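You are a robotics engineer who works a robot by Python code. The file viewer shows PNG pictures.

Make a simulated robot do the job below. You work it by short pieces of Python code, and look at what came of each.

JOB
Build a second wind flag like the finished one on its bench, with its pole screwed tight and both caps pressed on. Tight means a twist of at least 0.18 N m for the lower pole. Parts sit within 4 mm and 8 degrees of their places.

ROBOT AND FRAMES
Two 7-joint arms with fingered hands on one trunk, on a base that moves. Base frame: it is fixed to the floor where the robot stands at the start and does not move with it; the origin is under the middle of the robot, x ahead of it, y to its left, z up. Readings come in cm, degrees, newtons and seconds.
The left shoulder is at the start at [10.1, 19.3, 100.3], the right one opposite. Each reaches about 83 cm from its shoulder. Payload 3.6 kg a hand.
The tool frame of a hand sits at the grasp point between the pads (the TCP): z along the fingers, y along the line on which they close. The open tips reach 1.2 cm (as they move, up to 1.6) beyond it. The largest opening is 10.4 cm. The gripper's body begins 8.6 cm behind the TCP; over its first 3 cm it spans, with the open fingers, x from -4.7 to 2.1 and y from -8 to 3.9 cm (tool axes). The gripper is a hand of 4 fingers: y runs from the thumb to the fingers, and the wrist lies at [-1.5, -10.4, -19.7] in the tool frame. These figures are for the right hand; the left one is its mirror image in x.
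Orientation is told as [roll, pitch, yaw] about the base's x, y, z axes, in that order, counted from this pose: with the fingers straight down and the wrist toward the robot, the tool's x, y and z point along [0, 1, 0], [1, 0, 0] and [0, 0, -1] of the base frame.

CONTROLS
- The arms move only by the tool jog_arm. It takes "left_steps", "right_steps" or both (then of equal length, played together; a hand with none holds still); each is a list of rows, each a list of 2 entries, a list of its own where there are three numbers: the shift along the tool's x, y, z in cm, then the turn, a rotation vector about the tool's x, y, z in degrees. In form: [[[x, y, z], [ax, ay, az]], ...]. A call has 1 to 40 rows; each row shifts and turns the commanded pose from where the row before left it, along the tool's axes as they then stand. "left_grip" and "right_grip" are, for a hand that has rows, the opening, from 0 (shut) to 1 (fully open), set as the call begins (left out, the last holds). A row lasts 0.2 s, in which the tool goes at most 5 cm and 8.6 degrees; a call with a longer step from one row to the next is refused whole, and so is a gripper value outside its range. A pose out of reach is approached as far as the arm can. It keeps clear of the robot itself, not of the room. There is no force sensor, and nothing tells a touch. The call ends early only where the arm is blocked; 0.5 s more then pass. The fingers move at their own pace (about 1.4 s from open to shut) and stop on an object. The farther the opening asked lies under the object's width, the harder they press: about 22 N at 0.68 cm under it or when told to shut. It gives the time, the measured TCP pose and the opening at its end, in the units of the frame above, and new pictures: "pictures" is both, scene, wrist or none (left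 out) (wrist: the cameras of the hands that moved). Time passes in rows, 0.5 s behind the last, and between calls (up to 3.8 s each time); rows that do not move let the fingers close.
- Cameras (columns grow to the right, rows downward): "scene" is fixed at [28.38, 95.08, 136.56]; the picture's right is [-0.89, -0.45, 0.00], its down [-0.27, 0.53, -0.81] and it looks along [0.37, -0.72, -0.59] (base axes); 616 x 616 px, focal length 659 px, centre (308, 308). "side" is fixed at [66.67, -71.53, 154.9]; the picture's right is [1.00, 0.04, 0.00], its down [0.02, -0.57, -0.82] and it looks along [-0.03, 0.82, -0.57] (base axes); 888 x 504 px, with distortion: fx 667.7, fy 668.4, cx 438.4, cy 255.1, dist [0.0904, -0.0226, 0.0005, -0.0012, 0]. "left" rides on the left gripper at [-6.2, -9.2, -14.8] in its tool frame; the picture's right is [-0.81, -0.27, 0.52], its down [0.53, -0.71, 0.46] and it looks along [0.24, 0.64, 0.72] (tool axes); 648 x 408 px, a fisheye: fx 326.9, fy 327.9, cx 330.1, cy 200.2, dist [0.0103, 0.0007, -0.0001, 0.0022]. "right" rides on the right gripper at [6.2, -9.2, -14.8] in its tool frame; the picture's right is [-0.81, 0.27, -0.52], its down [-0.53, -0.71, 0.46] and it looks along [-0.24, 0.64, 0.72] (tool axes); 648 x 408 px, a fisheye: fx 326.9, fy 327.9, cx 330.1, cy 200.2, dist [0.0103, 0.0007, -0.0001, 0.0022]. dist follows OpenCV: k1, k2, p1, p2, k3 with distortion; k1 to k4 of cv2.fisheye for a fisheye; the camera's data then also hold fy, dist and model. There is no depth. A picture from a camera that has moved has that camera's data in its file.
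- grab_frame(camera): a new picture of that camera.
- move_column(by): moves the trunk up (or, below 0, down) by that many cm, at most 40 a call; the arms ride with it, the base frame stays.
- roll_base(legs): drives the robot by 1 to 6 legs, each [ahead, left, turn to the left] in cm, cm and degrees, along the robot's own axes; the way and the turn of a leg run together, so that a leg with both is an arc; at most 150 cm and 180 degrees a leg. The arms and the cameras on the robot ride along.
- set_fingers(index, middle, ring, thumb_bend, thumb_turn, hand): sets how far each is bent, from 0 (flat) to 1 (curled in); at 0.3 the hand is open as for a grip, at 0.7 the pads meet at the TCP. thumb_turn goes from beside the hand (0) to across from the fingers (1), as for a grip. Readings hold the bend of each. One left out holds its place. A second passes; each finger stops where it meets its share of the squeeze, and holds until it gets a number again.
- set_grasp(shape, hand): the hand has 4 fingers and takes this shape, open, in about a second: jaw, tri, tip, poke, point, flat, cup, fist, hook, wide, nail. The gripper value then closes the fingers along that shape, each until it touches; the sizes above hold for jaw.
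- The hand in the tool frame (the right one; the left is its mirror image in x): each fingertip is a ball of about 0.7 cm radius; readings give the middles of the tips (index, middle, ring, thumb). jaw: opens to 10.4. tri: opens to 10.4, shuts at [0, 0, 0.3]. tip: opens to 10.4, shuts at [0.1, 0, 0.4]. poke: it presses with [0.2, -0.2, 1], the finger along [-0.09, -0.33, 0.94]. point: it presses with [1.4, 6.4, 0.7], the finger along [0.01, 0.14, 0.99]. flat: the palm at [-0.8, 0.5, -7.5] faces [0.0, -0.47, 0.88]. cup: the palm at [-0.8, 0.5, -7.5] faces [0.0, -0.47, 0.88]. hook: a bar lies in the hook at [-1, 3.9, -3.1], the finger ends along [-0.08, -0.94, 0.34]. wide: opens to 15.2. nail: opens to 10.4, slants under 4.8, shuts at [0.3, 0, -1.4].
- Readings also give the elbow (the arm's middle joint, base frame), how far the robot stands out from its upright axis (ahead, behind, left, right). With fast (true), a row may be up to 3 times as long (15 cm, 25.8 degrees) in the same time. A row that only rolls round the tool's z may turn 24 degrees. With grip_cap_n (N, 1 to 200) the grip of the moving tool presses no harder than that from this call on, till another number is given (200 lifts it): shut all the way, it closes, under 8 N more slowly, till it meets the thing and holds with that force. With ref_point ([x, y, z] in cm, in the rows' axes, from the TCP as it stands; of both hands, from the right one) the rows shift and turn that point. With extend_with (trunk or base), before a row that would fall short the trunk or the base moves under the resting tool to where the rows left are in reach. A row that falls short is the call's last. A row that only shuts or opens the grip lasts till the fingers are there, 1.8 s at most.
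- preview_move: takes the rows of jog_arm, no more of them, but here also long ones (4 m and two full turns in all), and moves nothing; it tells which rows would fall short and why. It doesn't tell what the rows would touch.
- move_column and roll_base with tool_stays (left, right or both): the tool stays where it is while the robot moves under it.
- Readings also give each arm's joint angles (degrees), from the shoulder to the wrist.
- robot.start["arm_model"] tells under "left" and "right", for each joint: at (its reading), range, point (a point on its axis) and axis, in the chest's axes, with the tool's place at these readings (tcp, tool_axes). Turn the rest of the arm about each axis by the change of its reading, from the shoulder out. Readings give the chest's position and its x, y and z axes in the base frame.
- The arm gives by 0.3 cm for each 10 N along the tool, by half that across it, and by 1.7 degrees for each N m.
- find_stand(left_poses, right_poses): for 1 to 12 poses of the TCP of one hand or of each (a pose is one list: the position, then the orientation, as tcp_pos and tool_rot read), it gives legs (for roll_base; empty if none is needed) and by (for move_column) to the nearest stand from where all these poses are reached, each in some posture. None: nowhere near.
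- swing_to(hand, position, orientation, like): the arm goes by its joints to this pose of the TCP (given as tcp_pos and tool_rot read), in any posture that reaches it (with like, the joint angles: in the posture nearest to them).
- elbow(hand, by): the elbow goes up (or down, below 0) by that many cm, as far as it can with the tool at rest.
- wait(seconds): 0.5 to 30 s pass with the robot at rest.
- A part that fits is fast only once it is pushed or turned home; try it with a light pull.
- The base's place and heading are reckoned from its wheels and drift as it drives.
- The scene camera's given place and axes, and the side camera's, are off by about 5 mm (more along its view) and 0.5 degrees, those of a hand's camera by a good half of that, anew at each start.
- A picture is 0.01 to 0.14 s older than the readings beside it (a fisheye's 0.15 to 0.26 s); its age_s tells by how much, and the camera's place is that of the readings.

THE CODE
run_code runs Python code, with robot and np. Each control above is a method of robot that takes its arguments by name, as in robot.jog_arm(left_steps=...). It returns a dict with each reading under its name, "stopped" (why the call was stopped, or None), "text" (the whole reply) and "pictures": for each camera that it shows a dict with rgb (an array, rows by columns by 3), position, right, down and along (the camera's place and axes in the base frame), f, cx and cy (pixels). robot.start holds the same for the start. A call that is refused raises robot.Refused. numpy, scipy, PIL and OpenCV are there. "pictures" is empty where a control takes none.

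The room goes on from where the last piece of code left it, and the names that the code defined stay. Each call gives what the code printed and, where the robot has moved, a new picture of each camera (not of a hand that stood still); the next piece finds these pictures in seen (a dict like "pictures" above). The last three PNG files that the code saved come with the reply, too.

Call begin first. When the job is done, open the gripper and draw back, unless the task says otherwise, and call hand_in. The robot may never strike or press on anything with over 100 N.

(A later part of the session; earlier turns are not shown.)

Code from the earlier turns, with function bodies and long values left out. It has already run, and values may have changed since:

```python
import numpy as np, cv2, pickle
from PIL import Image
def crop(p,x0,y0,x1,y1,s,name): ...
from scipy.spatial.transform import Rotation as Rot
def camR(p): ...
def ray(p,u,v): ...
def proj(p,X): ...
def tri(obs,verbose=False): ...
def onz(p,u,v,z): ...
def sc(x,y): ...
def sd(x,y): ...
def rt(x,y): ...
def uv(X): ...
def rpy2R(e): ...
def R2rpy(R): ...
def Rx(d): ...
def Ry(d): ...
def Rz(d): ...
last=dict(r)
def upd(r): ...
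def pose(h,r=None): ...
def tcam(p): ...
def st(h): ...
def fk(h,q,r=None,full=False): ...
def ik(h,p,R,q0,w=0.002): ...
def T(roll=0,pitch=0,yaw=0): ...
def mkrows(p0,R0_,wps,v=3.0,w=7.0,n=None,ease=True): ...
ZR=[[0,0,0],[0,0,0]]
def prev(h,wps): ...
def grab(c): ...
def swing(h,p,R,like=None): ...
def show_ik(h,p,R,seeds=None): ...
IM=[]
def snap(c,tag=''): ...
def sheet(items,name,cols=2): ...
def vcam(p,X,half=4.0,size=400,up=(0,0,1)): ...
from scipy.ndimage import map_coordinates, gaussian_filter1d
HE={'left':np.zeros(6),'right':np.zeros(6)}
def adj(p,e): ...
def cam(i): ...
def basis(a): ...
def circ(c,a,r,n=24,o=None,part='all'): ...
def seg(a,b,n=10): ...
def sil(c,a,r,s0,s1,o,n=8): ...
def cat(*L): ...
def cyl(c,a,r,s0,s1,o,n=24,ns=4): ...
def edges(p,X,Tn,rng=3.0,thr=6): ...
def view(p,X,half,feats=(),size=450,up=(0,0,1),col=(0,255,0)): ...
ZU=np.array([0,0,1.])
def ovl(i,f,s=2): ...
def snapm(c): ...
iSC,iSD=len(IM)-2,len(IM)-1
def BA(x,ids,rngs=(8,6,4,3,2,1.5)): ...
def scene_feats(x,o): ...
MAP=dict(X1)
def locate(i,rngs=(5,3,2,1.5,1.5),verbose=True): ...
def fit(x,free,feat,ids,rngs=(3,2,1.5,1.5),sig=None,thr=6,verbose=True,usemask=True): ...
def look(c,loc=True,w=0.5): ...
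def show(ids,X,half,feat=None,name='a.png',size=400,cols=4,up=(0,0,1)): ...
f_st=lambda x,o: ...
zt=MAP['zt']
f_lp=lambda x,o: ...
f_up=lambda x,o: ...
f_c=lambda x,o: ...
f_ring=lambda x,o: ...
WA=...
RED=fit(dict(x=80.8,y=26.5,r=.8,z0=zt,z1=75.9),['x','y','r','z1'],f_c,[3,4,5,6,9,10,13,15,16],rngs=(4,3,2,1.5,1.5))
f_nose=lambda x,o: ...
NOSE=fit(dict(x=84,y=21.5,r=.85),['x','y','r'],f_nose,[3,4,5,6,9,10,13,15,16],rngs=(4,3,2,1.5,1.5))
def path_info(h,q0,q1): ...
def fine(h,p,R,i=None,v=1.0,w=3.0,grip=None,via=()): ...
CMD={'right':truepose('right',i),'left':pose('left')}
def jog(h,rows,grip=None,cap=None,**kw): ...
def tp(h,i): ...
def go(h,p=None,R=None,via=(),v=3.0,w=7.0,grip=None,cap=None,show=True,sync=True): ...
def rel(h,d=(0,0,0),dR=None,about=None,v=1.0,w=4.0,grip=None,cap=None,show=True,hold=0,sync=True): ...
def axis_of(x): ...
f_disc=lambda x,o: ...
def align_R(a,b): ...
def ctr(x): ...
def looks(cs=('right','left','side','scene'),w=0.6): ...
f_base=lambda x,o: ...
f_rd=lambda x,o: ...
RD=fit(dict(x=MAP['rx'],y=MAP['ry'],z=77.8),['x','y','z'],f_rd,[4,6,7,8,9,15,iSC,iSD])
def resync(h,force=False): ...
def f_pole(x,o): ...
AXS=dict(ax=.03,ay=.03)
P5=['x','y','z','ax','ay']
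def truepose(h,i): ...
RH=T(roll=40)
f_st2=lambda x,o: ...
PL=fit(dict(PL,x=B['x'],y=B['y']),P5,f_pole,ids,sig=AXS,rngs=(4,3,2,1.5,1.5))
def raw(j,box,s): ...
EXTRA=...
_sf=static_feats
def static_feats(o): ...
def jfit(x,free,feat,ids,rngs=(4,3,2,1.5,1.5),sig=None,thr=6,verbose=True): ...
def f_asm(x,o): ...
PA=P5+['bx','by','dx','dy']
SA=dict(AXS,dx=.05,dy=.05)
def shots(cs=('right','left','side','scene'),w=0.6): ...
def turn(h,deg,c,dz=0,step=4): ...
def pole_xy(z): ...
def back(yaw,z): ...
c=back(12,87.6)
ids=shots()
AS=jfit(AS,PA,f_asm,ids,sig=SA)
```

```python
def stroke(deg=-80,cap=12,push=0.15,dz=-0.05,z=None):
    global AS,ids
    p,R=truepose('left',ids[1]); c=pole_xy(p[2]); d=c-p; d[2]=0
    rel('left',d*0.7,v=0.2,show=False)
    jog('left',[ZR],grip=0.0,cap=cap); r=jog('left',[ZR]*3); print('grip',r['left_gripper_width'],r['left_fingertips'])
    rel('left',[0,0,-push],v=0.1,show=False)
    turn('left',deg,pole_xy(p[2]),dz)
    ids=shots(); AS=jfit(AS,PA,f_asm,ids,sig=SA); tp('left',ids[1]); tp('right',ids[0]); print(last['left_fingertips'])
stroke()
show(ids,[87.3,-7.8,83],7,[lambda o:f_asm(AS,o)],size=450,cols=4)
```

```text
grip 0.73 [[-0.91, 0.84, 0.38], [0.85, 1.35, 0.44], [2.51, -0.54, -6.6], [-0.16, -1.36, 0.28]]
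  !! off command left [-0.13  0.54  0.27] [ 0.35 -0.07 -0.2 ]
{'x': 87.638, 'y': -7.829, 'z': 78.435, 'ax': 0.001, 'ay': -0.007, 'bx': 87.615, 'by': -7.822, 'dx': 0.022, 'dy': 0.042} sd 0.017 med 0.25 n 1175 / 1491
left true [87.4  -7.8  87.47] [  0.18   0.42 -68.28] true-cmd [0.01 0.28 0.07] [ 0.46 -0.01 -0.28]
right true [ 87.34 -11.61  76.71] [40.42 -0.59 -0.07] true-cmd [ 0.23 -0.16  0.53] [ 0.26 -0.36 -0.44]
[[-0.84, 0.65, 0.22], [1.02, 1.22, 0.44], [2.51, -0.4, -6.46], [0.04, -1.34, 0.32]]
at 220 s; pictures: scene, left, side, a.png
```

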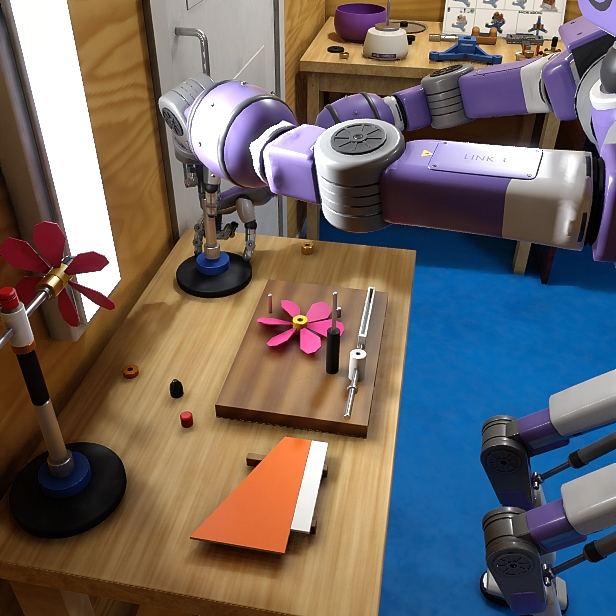

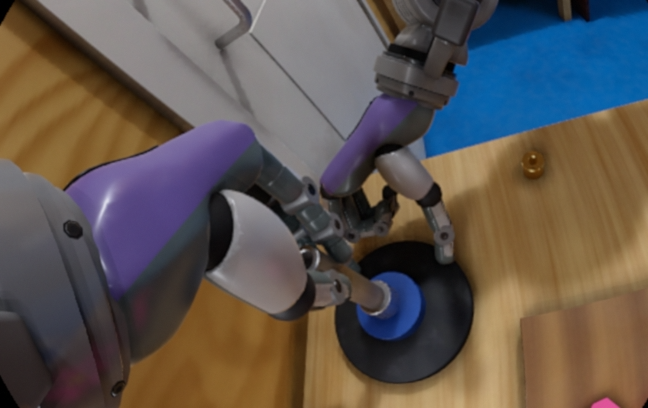

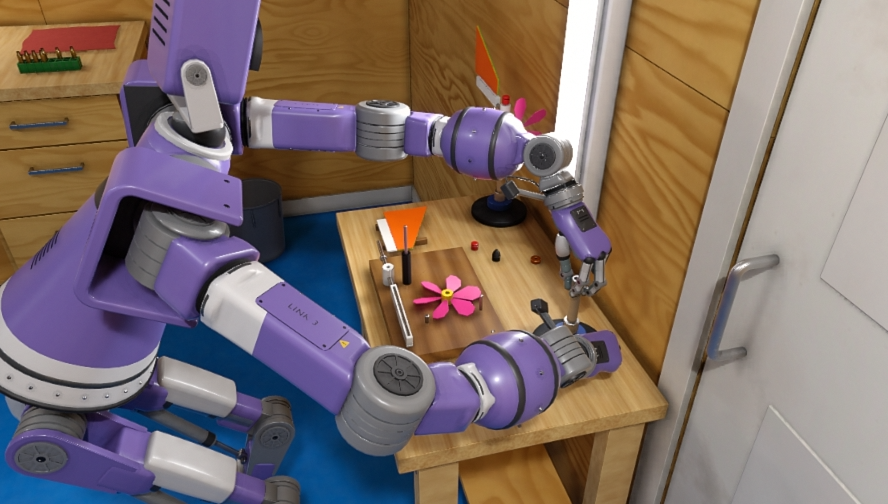

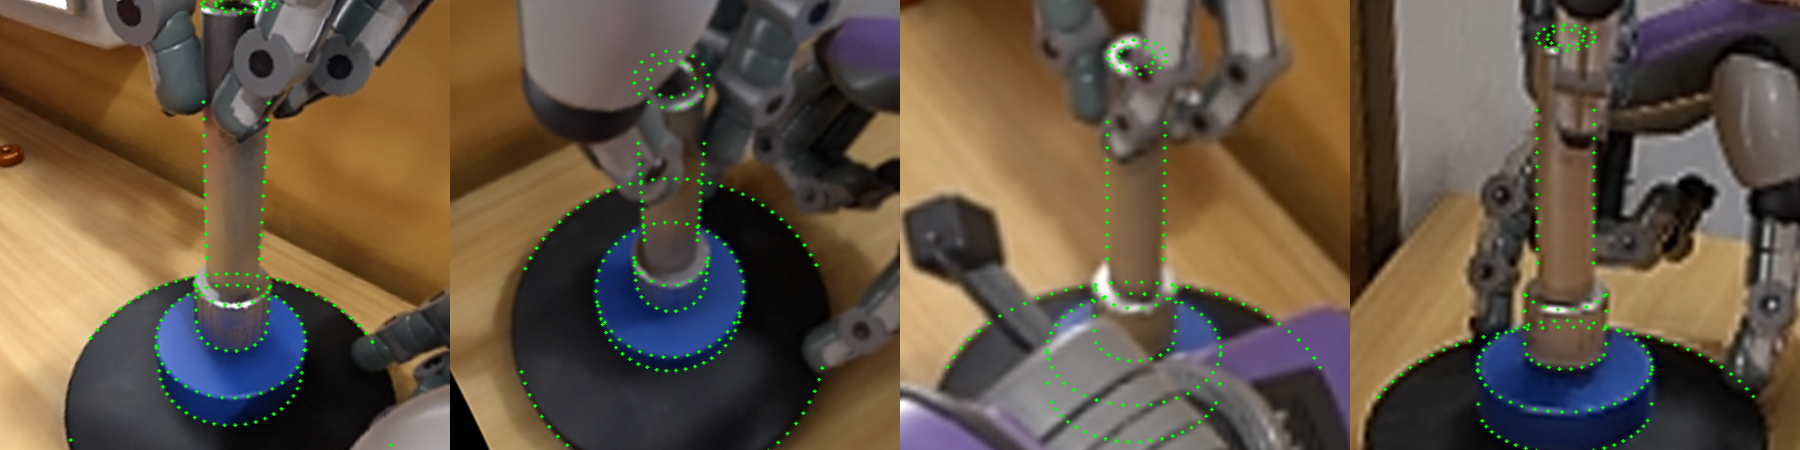

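```python
def f_ref(x,o):
    c=[x['x'],x['y'],0]
    return cat(circ([x['x'],x['y'],x['z0']],ZU,1.29,20,o,'near'),circ([x['x'],x['y'],x['zc']],ZU,1.29,16,o,'near'),circ([x['x'],x['y'],x['z1']],ZU,.88,16,o,'near'),sil(c,ZU,.875,x['z1']+.3,x['z2']-.3,o,8),
       circ([x['x'],x['y'],x['z2']],ZU,1.0,16,o,'near'),circ([x['x'],x['y'],x['z3']],ZU,1.1,16,o,'near'),sil(c,ZU,1.1,x['z3']+.3,x['z4']-.3,o,6),circ([x['x'],x['y'],x['z4']],ZU,1.1,16,o,'near'),sil(c,ZU,.765,x['z4']+.3,x['z4']+1.2,o,3),circ([x['x'],x['y'],x['z5']],ZU,.6,12,o,'far'))
RF=fit(dict(x=90.87,y=39.3,z0=77.85,zc=80.0,z1=88.8,z2=95.8,z3=96.6,z4=100.6,z5=102.4),['x','y','z0','zc','z1','z2','z3','z4','z5'],f_ref,[7,8,9,15,iSC,iSD],rngs=(3,2,1.5,1.5))
vs=[view(cam(k),[90.87,39.3,z],h,[lambda o:f_ref(RF,o)],450)['ov'] for z,h in ((79,3),(96,8)) for k in (7,8,9,iSC)]
sheet(vs,'a.png',4)
sheet([vcam(cam(k),[87.4,-7.85,79.3],2.2,400)['rgb'] for k in range(93,len(IM)) if IM[k]['cam']=='right'],'b.png',4)
```

```text
{'x': 90.874, 'y': 39.31, 'z0': 77.956, 'zc': 79.941, 'z1': 88.961, 'z2': 95.935, 'z3': 96.908, 'z4': 100.725, 'z5': 102.168} sd [0.009, 0.005, 0.019, 0.02, 0.015, 0.013, 0.012, 0.015, 0.019] med 0.26 n 352 / 458
at 220 s; pictures: a.png, b.png
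```

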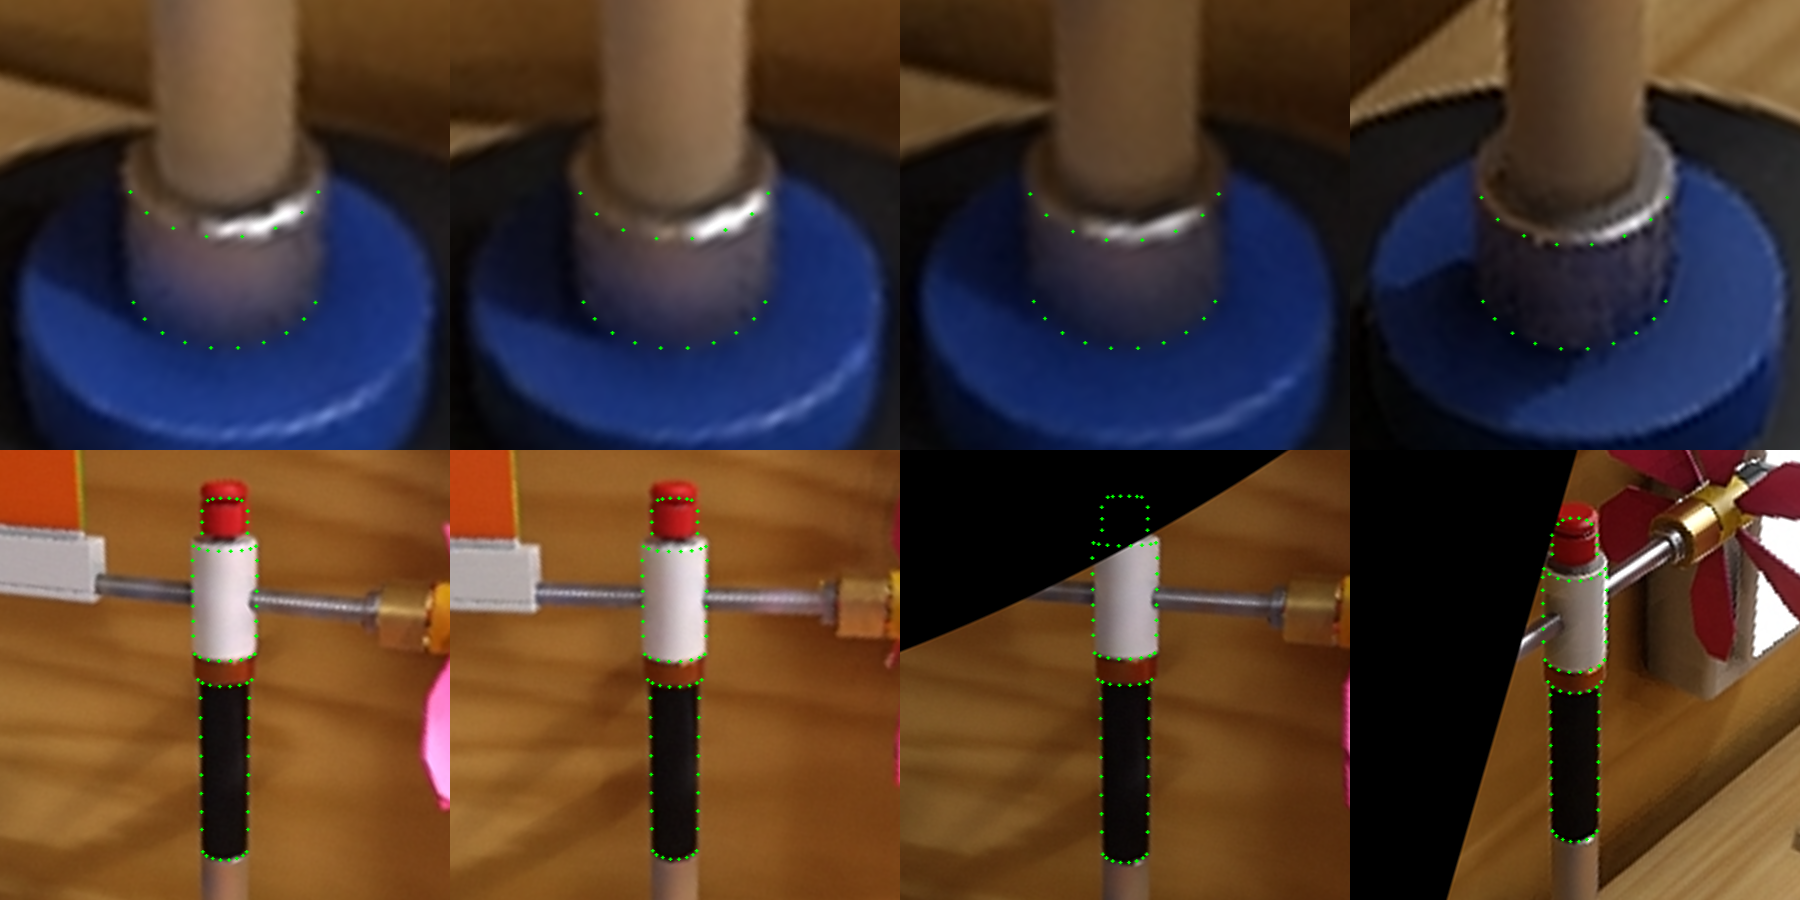

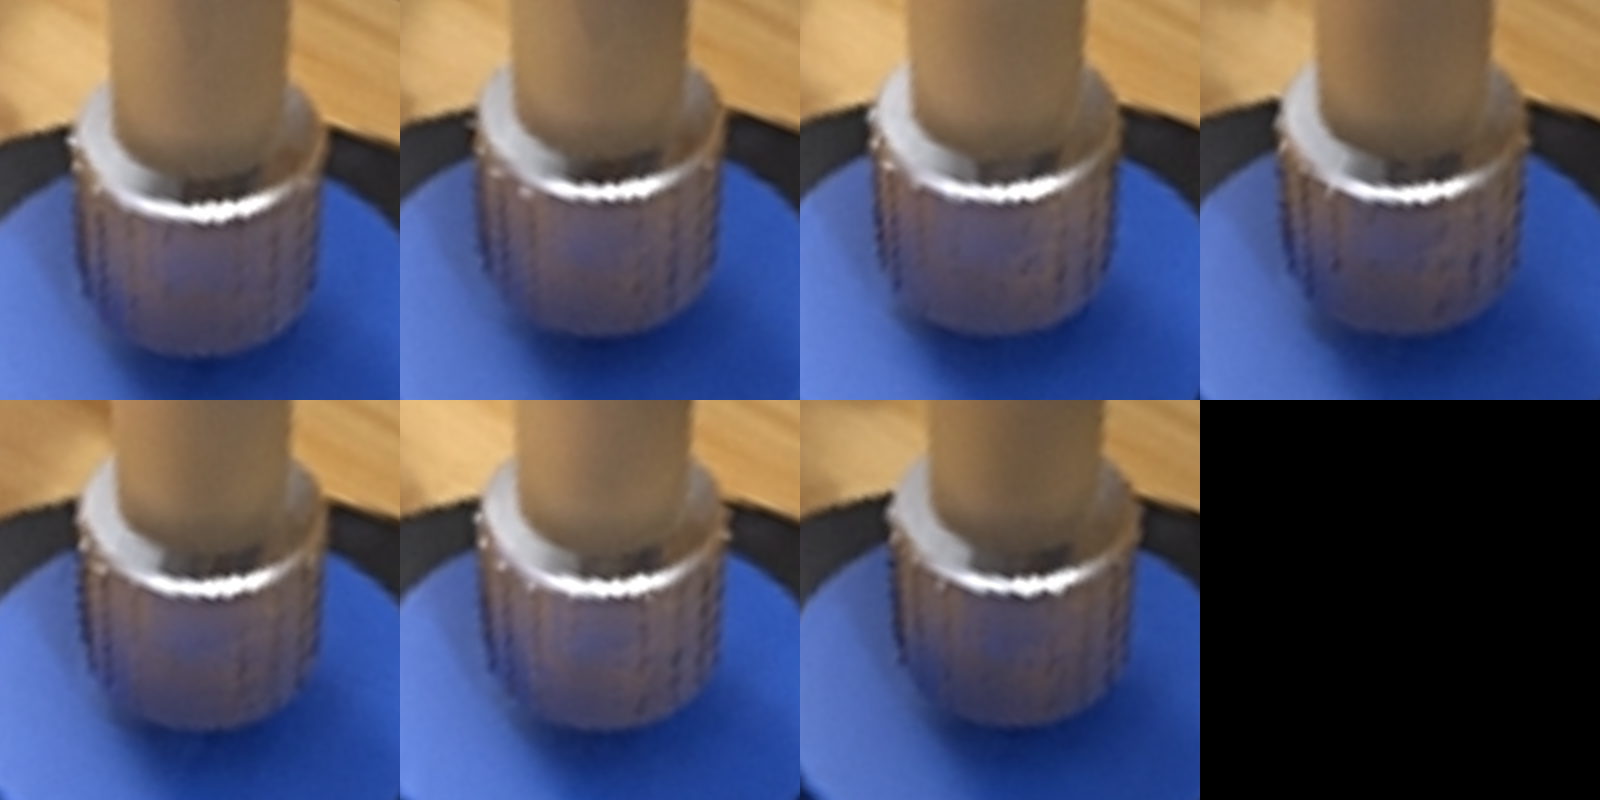

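```python
def release_back(yaw=12,z=87.55):
    global AS,ids
    rel('left',[0,0,0.1],show=False,grip=0.3,hold=4,sync=False)
    ids=shots(); AS=jfit(AS,PA,f_asm,ids,sig=SA,verbose=False); CMD['left']=truepose('left',ids[1])
    back(yaw,z); ids=shots(); AS=jfit(AS,PA,f_asm,ids,sig=SA); tp('left',ids[1])
def reseat(press=0.55):
    global AS,ids
    rel('right',[0,0,0.9],v=0.3,show=False,sync=False)
    ids=shots(); AS=jfit(AS,PA,f_asm,ids,sig=SA,verbose=False); CMD['right']=truepose('right',ids[0])
    go('right',[AS['bx'],AS['by']-3.35,77.1],RH,v=0.3,w=1,show=False,grip=0.64)
    rel('right',[0,0,-0.35-press],v=0.15,show=False,sync=False)
    ids=shots(); AS=jfit(AS,PA,f_asm,ids,sig=SA); tp('right',ids[0])
release_back(); reseat(0.6)
stroke(cap=15,push=0.3)
```

```text
{'x': 87.656, 'y': -7.878, 'z': 78.404, 'ax': -0.004, 'ay': 0.003, 'bx': 87.614, 'by': -7.795, 'dx': 0.041, 'dy': 0.016} sd 0.017 med 0.24 n 1238 / 1493
left true [87.31 -7.83 87.44] [-0.37  0.29 11.83] true-cmd [-0.32  0.04 -0.11] [-0.43  0.21 -0.17]
{'x': 87.663, 'y': -7.822, 'z': 78.423, 'ax': -0.006, 'ay': -0.008, 'bx': 87.606, 'by': -7.791, 'dx': 0.044, 'dy': 0.024} sd 0.017 med 0.24 n 1209 / 1479
right true [ 87.8  -11.35  76.84] [40.14 -0.27 -0.29] true-cmd [ 0.19 -0.21  0.69] [ 0.13 -0.27 -0.29]
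grip 0.86 [[-0.7, 0.86, 0.45], [0.92, 1.41, 0.39], [2.47, -0.63, -6.43], [-0.02, -1.16, 0.32]]
{'x': 87.904, 'y': -7.881, 'z': 78.443, 'ax': -0.002, 'ay': -0.011, 'bx': 87.894, 'by': -7.882, 'dx': 0.031, 'dy': 0.053} sd 0.016 med 0.24 n 1169 / 1464
left true [87.56 -7.85 87.34] [ -0.11  -0.05 -67.54] true-cmd [-0.07  0.31  0.14] [-0.09  0.08  0.46]
right true [ 87.86 -11.34  76.83] [40.11 -0.37 -0.46] true-cmd [ 0.25 -0.2   0.68] [ 0.11 -0.37 -0.46]
[[-0.82, 0.56, 0.28], [0.95, 1.28, 0.26], [2.46, -0.48, -6.62], [-0.02, -1.16, 0.32]]
at 243 s; pictures: scene, right, side
```

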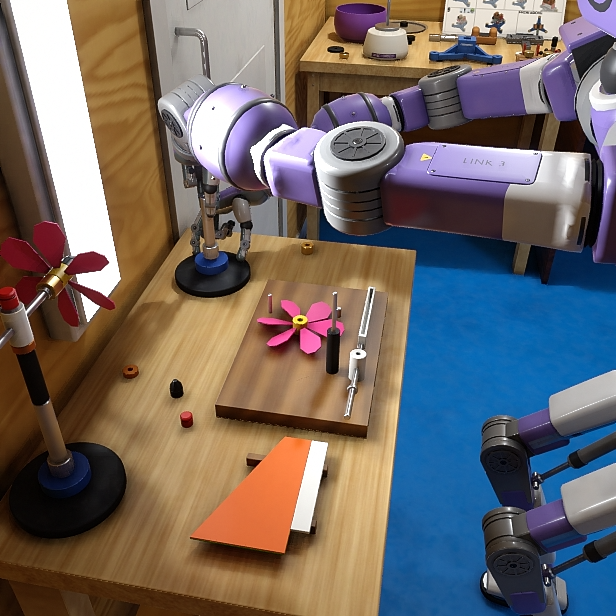

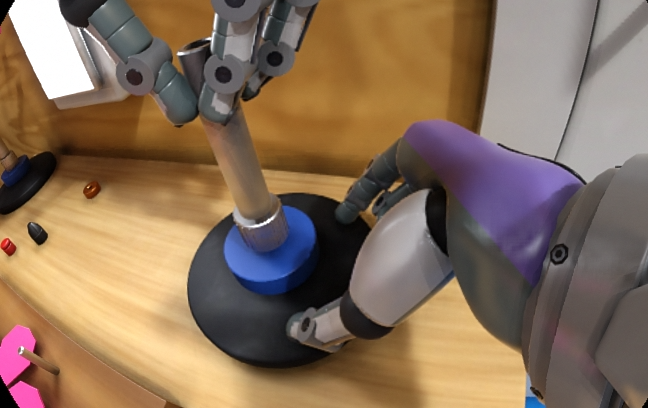

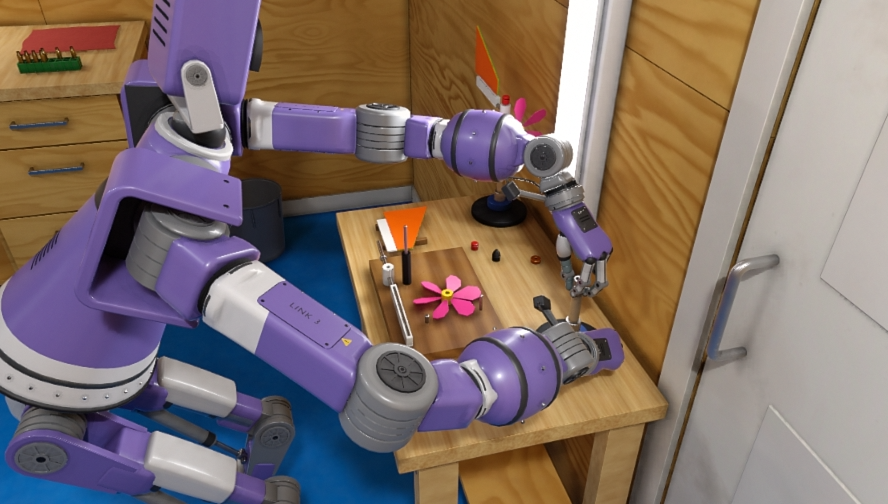

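```python
def unwrap(p,c,r,z0,z1,th0,th1,n=600,m=60):
    th=np.radians(np.linspace(th0,th1,n)); z=np.linspace(z1,z0,m)
    X=np.stack([np.broadcast_to(c[0]+r*np.cos(th),(m,n)),np.broadcast_to(c[1]+r*np.sin(th),(m,n)),np.broadcast_to(z[:,None],(m,n))],-1)
    q=proj(p,X.reshape(-1,3)).reshape(m,n,2).astype(np.float32); return cv2.remap(p['rgb'],q[...,0],q[...,1],cv2.INTER_CUBIC)
def knurl(i,x):
    p=cam(i); az=np.degrees(np.arctan2(*(p['position']-ctr(x))[1::-1]))%360
    u=unwrap(p,ctr(x),1.29,x['z']+.3,x['z']+1.9,160,280).astype(float).mean((0,2)); return u-gaussian_filter1d(u,40)
def topview(p,c,half,z,n=400):
    g=np.linspace(-half,half,n); X=np.stack(np.broadcast_arrays(c[0]-g[:,None],c[1]-g[None,:],0*g[:,None]+z),-1)
    if z is None or z<0: 
        rr=np.hypot(X[...,0]-c[0],X[...,1]-c[1]); X=X.copy(); X[...,2]=np.clip(76.3-(rr-2.8)*0.263,75.3,76.3)
    q=proj(p,X.reshape(-1,3)).reshape(n,n,2).astype(np.float32); return cv2.remap(p['rgb'],q[...,0],q[...,1],cv2.INTER_CUBIC)
release_back()
p,R=truepose('left',ids[1]); c=pole_xy(p[2]); d=c-p; d[2]=0; rel('left',d*0.7,v=0.2,show=False)
jog('left',[ZR],grip=0.0,cap=12); jog('left',[ZR]*3)
K=[]
for k in range(9):
    if k: turn('left',-3,pole_xy(p[2]))
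    ids=shots(); AS=jfit(AS,PA,f_asm,ids,sig=SA,rngs=(2,1.5),verbose=False); K.append(knurl(ids[0],AS)); print(k,ctr(AS),round(AS['bx'],3),round(AS['by'],3),R2rpy(truepose('left',ids[1])[1]))
Kk=np.array(K); im=np.clip(128+Kk*14,0,255).astype(np.uint8); Image.fromarray(np.repeat(np.repeat(im,40,0),2,1)).save('a.png')
```

```text
{'x': 87.941, 'y': -7.9, 'z': 78.391, 'ax': -0.005, 'ay': -0.005, 'bx': 87.886, 'by': -7.866, 'dx': 0.046, 'dy': 0.036} sd 0.017 med 0.24 n 1190 / 1477
left true [87.72 -8.   87.38] [-0.19  0.24 11.58] true-cmd [-0.18 -0.07 -0.17] [-0.24  0.2  -0.42]
0 [87.91 -7.94 78.4 ] 87.895 -7.912 [-0.51  0.14 11.83]
1 [87.9  -7.95 78.38] 87.891 -7.915 [-0.39  0.03  9.4 ]
2 [87.89 -7.89 78.38] 87.917 -7.899 [-0.04 -0.09  6.37]
3 [87.89 -7.84 78.37] 87.908 -7.891 [ 0.08 -0.17  2.93]
4 [87.92 -7.89 78.39] 87.905 -7.918 [-0.26  0.02  0.09]
5 [87.88 -7.86 78.38] 87.927 -7.895 [ 0.34 -0.12 -3.11]
6 [87.88 -7.86 78.34] 87.908 -7.903 [-0.01 -0.08 -6.39]
7 [87.88 -7.88 78.34] 87.902 -7.904 [-0.14 -0.11 -9.17]
8 [87.9  -7.88 78.35] 87.886 -7.914 [ -0.05  -0.08 -12.16]
at 262 s; pictures: scene, right, left, side, a.png
```

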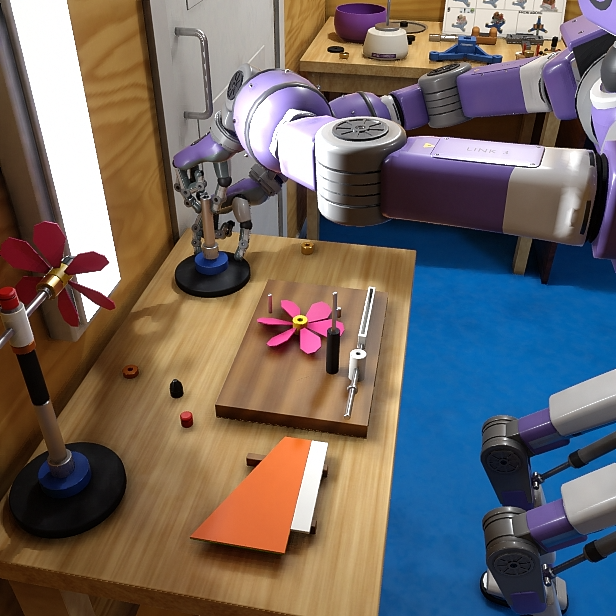

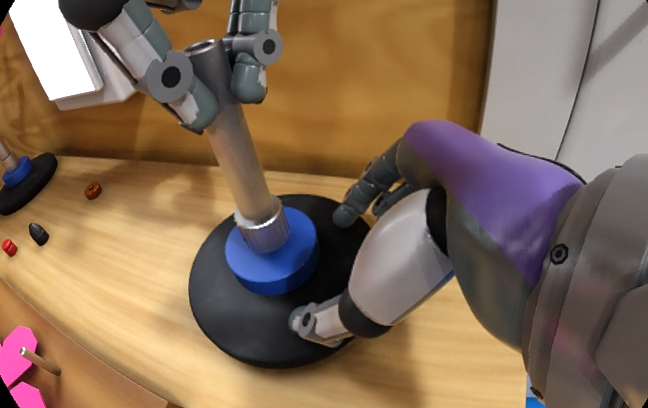

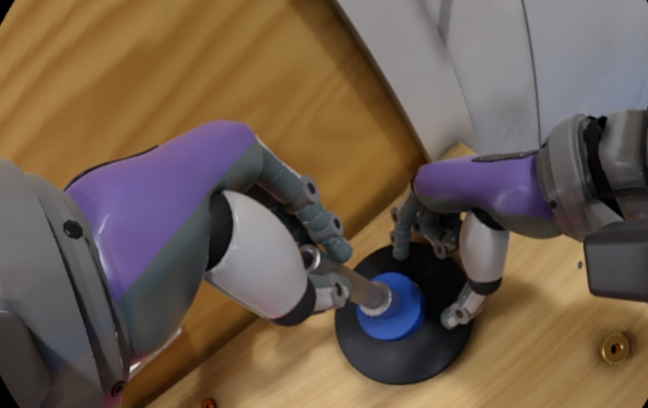

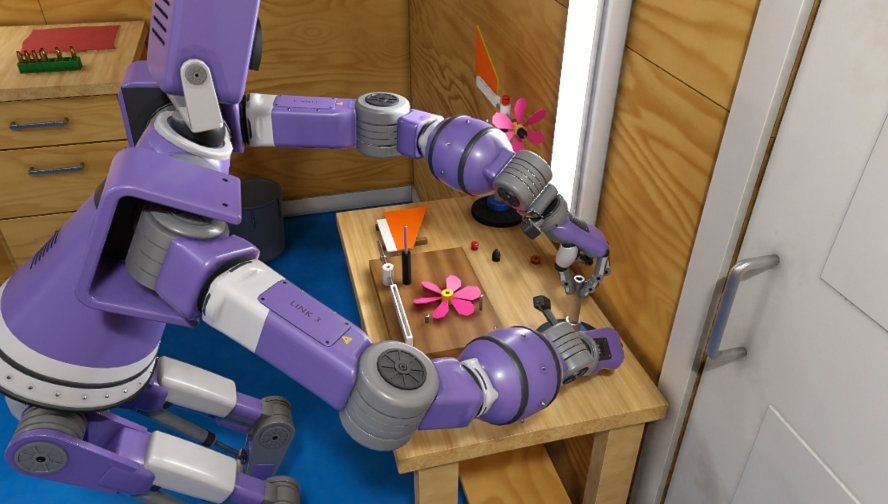

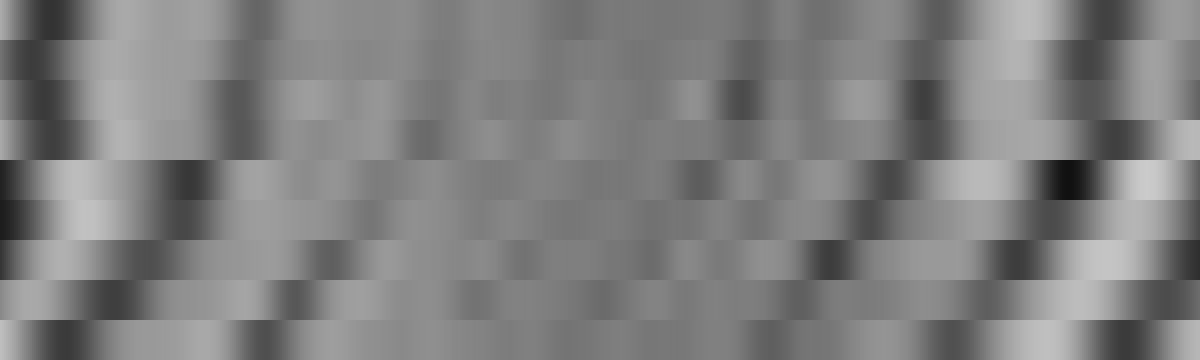

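```python
turn('left',-56,pole_xy(87.4),-0.08)
ids=shots(); AS=jfit(AS,PA,f_asm,ids,sig=SA); tp('left',ids[1])
release_back(z=AS['z']+9.15); stroke(cap=12,push=0.1,dz=-0.1)
```

```text
{'x': 88.321, 'y': -7.837, 'z': 78.362, 'ax': -0.004, 'ay': -0.014, 'bx': 88.284, 'by': -7.848, 'dx': 0.032, 'dy': 0.053} sd 0.016 med 0.24 n 1188 / 1487
left true [88.21 -7.97 87.3 ] [  0.01   0.36 -67.9 ] true-cmd [ 0.11  0.04 -0.17] [0.34 0.13 0.1 ]
{'x': 88.361, 'y': -7.851, 'z': 78.4, 'ax': -0.006, 'ay': -0.003, 'bx': 88.317, 'by': -7.813, 'dx': 0.04, 'dy': 0.045} sd 0.016 med 0.22 n 1214 / 1474
left true [88.   -7.81 87.53] [-0.33 -0.   11.82] true-cmd [-0.32  0.06  0.02] [-0.33 -0.07 -0.18]
grip 0.72 [[-0.87, 0.6, 0.37], [0.85, 1.38, 0.4], [2.58, -0.57, -6.36], [0.05, -1.41, 0.26]]
{'x': 88.448, 'y': -7.825, 'z': 78.366, 'ax': -0.001, 'ay': -0.008, 'bx': 88.431, 'by': -7.828, 'dx': 0.034, 'dy': 0.051} sd 0.016 med 0.24 n 1176 / 1470
left true [88.25 -7.88 87.43] [ -0.05  -0.04 -68.15] true-cmd [-0.06  0.23  0.12] [-0.05  0.03 -0.15]
right true [ 87.89 -11.25  76.83] [40.26 -0.87 -0.5 ] true-cmd [ 0.28 -0.11  0.68] [ 0.26 -0.88 -0.5 ]
[[-0.7, 0.65, 0.35], [0.95, 1.15, 0.29], [2.58, -0.42, -6.55], [-0.08, -1.15, 0.3]]
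at 280 s; pictures: scene, right, left, side
```

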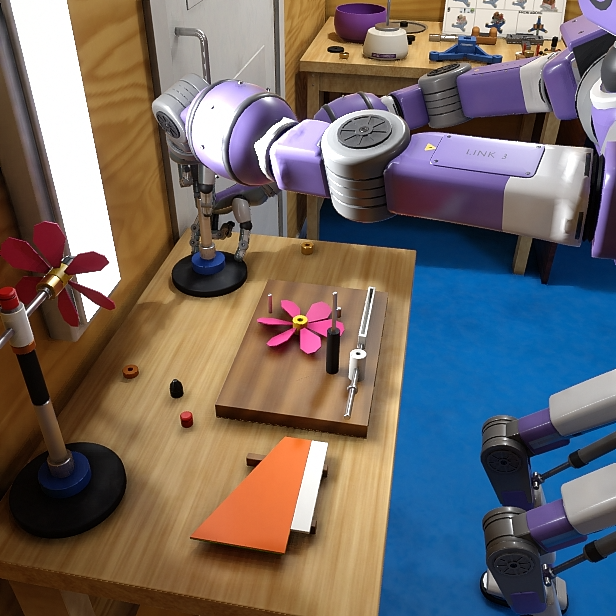

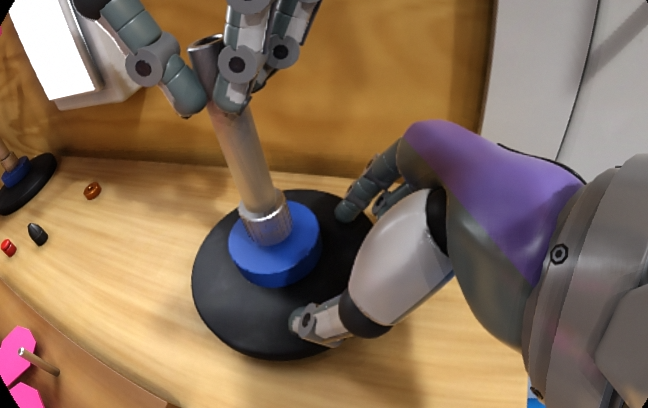

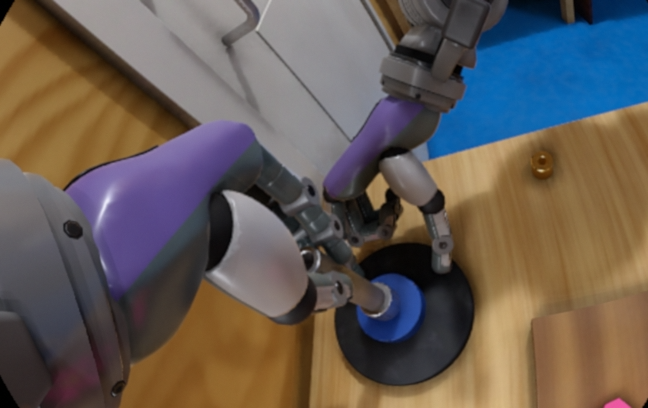

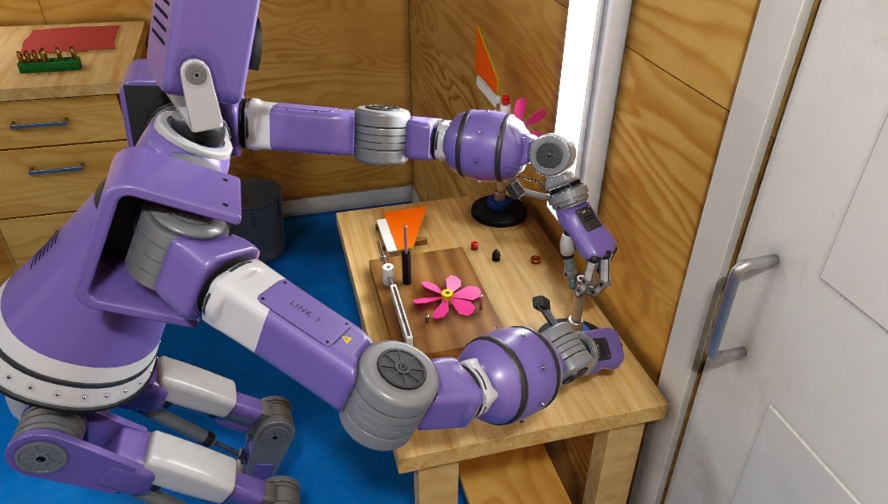

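```python
rid=[k for k in range(93,len(IM)) if IM[k]['cam']=='right']; print(rid)
def basetex(k,c):
    t=topview(cam(k),c,6.5,-1,400).astype(np.float32); g=t.mean(2); m=((t.max(2)<115)&(np.abs(t[...,2]-t[...,0])<22)).astype(np.float32); m=cv2.erode(m,np.ones((9,9)))
    bl=lambda s:cv2.GaussianBlur(g*m,(0,0),s)/(cv2.GaussianBlur(m,(0,0),s)+1e-3)
    return np.clip(128+(bl(3)-bl(14))*45*m,0,255).astype(np.uint8)
sel=[rid[-14],rid[-13],rid[-6],rid[-5],rid[-4],rid[-3],rid[-2],rid[-1]]
out=[]
for k in sel:
    b=fit(dict(x=88.1,y=-7.85),['x','y'],f_base,[k],rngs=(8,5,3,2),verbose=False); print(k,b,R2rpy(IM[k]['hands']['left'][1])[2]); out.append(np.dstack([basetex(k,[b['x'],b['y']])]*3))
sheet(out,'a.png',4)
```

```text
[93, 97, 101, 105, 109, 113, 117, 121, 125, 129, 133, 137, 141, 145, 149, 153, 157, 161, 165, 169, 173, 177, 181, 185, 189, 193, 197]
145 {'x': np.float64(87.87846618939331), 'y': np.float64(-7.841400983861782)} 11.599999999999998
149 {'x': np.float64(87.93784925797918), 'y': np.float64(-7.706405249363813)} 11.599999999999998
177 {'x': np.float64(87.9202368042352), 'y': np.float64(-7.739139231515322)} -9.0
181 {'x': np.float64(87.9145409868535), 'y': np.float64(-7.722644621891777)} -12.000000000000002
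185 {'x': np.float64(88.28205460263128), 'y': np.float64(-7.80510841116848)} -68.00000000000001
189 {'x': np.float64(88.300603328474), 'y': np.float64(-7.78582852881117)} -68.0
193 {'x': np.float64(88.31858479836171), 'y': np.float64(-7.791755791243745)} 11.899999999999997
197 {'x': np.float64(88.42787200872777), 'y': np.float64(-7.802283590399675)} -68.1
at 280 s; pictures: a.png
```

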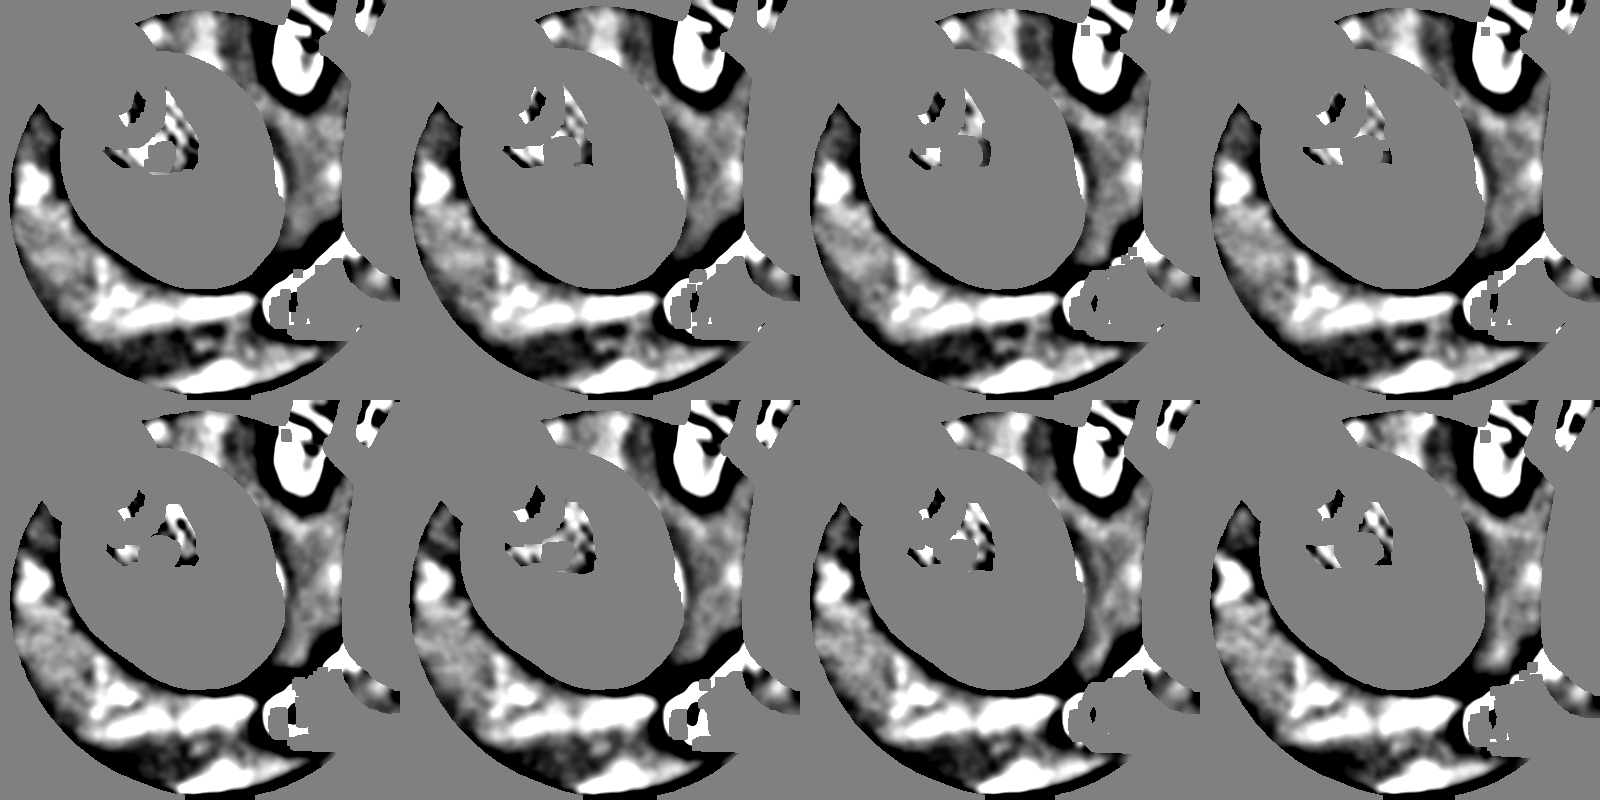

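```python
for h in ('left','right'):
    L=[i for i in range(21,len(IM)) if IM[i]['cam']==h and 'e' in IM[i]]
    A=[];b=[];rv=[];ys=[]
    for i in L:
        p,R=truepose(h,i); pr,Rr=IM[i]['hands'][h]; A.append(np.c_[R,np.eye(3)]); b.append(p-pr); rv.append(np.degrees(Rot.from_matrix(Rr.T@R).as_rotvec())); ys.append(R2rpy(R)[2])
    A=np.vstack(A); bb=np.concatenate(b)
    s=np.linalg.lstsq(np.vstack([A,np.c_[np.zeros((3,3)),np.eye(3)]*2]),np.r_[bb,0,0,0],rcond=None)[0]
    print(h,len(L),'delta tool',s[:3],'const',s[3:],'res',(bb-A@s).reshape(-1,3).std(0),'rot',np.mean(rv,0),np.std(rv,0))
    if h=='left':
        for i,y,d in zip(L,ys,b): print(i,round(y),d,end=' | ')
        print()
```

```text
left 45 delta tool [ 0.12 -0.02  0.1 ] const [-0.05 -0.14 -0.03] res [0.07 0.1  0.12] rot [ 0.15 -0.07  0.06] [0.09 0.12 0.11]
22 -45 [-0.07  0.03 -0.14] | 32 -45 [ 0.09  0.01 -0.05] | 37 -45 [ 0.09  0.02 -0.03] | 41 -45 [ 0.09  0.02 -0.03] | 45 -45 [ 0.07  0.03 -0.08] | 49 -45 [ 0.08  0.01 -0.14] | 52 -30 [-0.01  0.13 -0.17] | 53 -30 [-0.02  0.1  -0.14] | 54 -30 [-0.02 -0.05 -0.17] | 55 -30 [ 0.   -0.03 -0.11] | 56 -30 [-0.   -0.03 -0.11] | 59 -30 [ 0.01  0.08 -0.01] | 62 -30 [-0.03 -0.02 -0.12] | 74 -10 [-0.09 -0.06 -0.17] | 78 -10 [-0.16 -0.13 -0.26] | 82 -10 [-0.08  0.04 -0.17] | 86 -10 [-0.08 -0.09 -0.05] | 90 -10 [-0.09 -0.05 -0.19] | 94 -10 [-0.15 -0.22 -0.07] | 98 -10 [-0.03 -0.13 -0.25] | 102 -35 [ 0.05 -0.27 -0.24] | 106 -70 [ 0.03 -0.25 -0.22] | 110 -70 [ 0.08 -0.27 -0.07] | 114 12 [-0.15 -0.02 -0.15] | 118 -68 [ 0.14 -0.24 -0.2 ] | 122 -68 [ 0.12 -0.15 -0.17] | 126 12 [-0.1  -0.04 -0.24] | 130 12 [-0.1  -0.05 -0.25] | 134 12 [-0.1  -0.04 -0.23] | 138 -68 [ 0.02 -0.01 -0.21] | 142 -68 [ 0.05 -0.17 -0.11] | 146 12 [-0.25 -0.1  -0.3 ] | 150 12 [ 0.03  0.05 -0.08] |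 154 9 [ 0.07  0.05 -0.12] | 158 6 [0.05 0.05 0.24] | 162 3 [-0.18 -0.14  0.24] | 166 0 [-0.08 -0.1  -0.12] | 170 -3 [-0.09 -0.07  0.19] | 174 -6 [-0.18  0.11 -0.22] | 178 -9 [-0.16  0.12 -0.2 ] | 182 -12 [-0.18  0.07 -0.17] | 186 -68 [ 0.2  -0.1  -0.14] | 190 -68 [ 0.02 -0.11 -0.27] | 194 12 [-0.16 -0.16 -0.19] | 198 -68 [ 0.17 -0.12 -0.22] | 
right 49 delta tool [ 0.11 -0.07 -0.03] const [ 0.03 -0.13  0.02] res [0.07 0.06 0.08] rot [0.02 0.12 0.13] [0.12 0.1  0.09]
at 280 s; pictures: none, as the robot has not moved
```

```python
TOFF={'left':np.array([0.17,-0.05,0.1]),'right':np.array([0.1,-0.05,0.0])}
_tp0=truepose
def truepose(h,i):
    p,R=_tp0(h,i); return p-R@TOFF[h],R
release_back(z=AS['z']+9.2); reseat(0.6)
p,R=truepose('left',ids[1]); c=pole_xy(p[2]); d=c-p; d[2]=0; print('d',d); rel('left',d*0.7,v=0.2,show=False)
jog('left',[ZR],grip=0.0,cap=200); r=jog('left',[ZR]*5); print(r['left_fingertips'])
K=[]
for k in range(14):
    if k: turn('left',-6,CMD['left'][0],-0.012)
    ids=shots(); AS=jfit(AS,PA,f_asm,ids,sig=SA,rngs=(2,1.5),verbose=False); K.append(knurl(ids[0],AS)); p,R=truepose('left',ids[1]); print(k,ctr(AS),round(AS['bx'],2),round(AS['by'],2),R2rpy(R),p-CMD['left'][0])
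print(last['left_fingertips'])
Kk=np.array(K); im=np.clip(128+Kk*14,0,255).astype(np.uint8); Image.fromarray(np.repeat(np.repeat(im,40,0),2,1)).save('a.png')
```

```text
{'x': 88.473, 'y': -7.825, 'z': 78.364, 'ax': -0.002, 'ay': -0.005, 'bx': 88.457, 'by': -7.805, 'dx': 0.031, 'dy': 0.043} sd 0.016 med 0.24 n 1191 / 1479
left true [88.37 -7.74 87.52] [ 0.01  0.09 11.99] true-cmd [-0.1   0.12 -0.05] [-0.01  0.09 -0.01]
{'x': 88.505, 'y': -7.82, 'z': 78.313, 'ax': -0.008, 'ay': -0.007, 'bx': 88.455, 'by': -7.791, 'dx': 0.039, 'dy': 0.034} sd 0.017 med 0.24 n 1188 / 1471
right true [ 88.6  -11.25  76.77] [40.19 -0.2  -0.31] true-cmd [ 0.15 -0.09  0.62] [ 0.19 -0.2  -0.31]
d [ 0.08 -0.15  0.  ]
[[-0.86, 0.97, 0.27], [0.9, 1.02, 0.37], [2.49, -0.42, -6.49], [-0.15, -1.28, 0.22]]
0 [88.5  -7.87 78.31] 88.45 -7.79 [ 0.18 -0.11 12.29] [0.07 0.19 0.29]
1 [88.46 -7.87 78.34] 88.46 -7.86 [ 0.25 -0.22  6.13] [0.01 0.14 0.32]
2 [88.43 -7.88 78.34] 88.48 -7.8 [-0.11 -0.05 -0.29] [-0.08  0.16  0.12]
3 [88.47 -7.83 78.31] 88.47 -7.76 [ 0.29 -0.14 -5.98] [0.15 0.18 0.23]
4 [88.58 -7.7  78.31] 88.53 -7.71 [  0.11   0.04 -12.07] [-0.03  0.19  0.15]
5 [88.65 -7.69 78.3 ] 88.62 -7.69 [  0.09  -0.36 -17.84] [0.06 0.16 0.27]
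6 [88.66 -7.7  78.28] 88.65 -7.68 [ -0.23   0.3  -24.32] [ 0.    0.12 -0.01]
7 [88.68 -7.7  78.24] 88.64 -7.68 [ -0.16   0.05 -29.8 ] [-0.06  0.16 -0.06]
8 [88.68 -7.72 78.23] 88.64 -7.66 [  0.07  -0.13 -35.82] [-0.03  0.27  0.14]
9 [88.64 -7.68 78.29] 88.61 -7.65 [ -0.09  -0.19 -41.84] [-0.12  0.24 -0.06]
10 [88.65 -7.68 78.3 ] 88.62 -7.66 [  0.1   -0.21 -47.64] [-0.09  0.23 -0.04]
11 [88.69 -7.69 78.31] 88.62 -7.68 [ -0.4   -0.29 -53.73] [-0.07  0.21 -0.06]
12 [88.75 -7.69 78.29] 88.73 -7.68 [ -0.01  -0.13 -60.01] [-0.03  0.24 -0.02]
13 [88.78 -7.74 78.28] 88.76 -7.73 [  0.11  -0.07 -65.79] [-0.03  0.19 -0.04]
[[-0.84, 0.68, 0.34], [0.92, 1.18, 0.37], [2.49, -0.42, -6.49], [-0.08, -1.29, 0.19]]
at 316 s; pictures: scene, right, left, side, a.png
```

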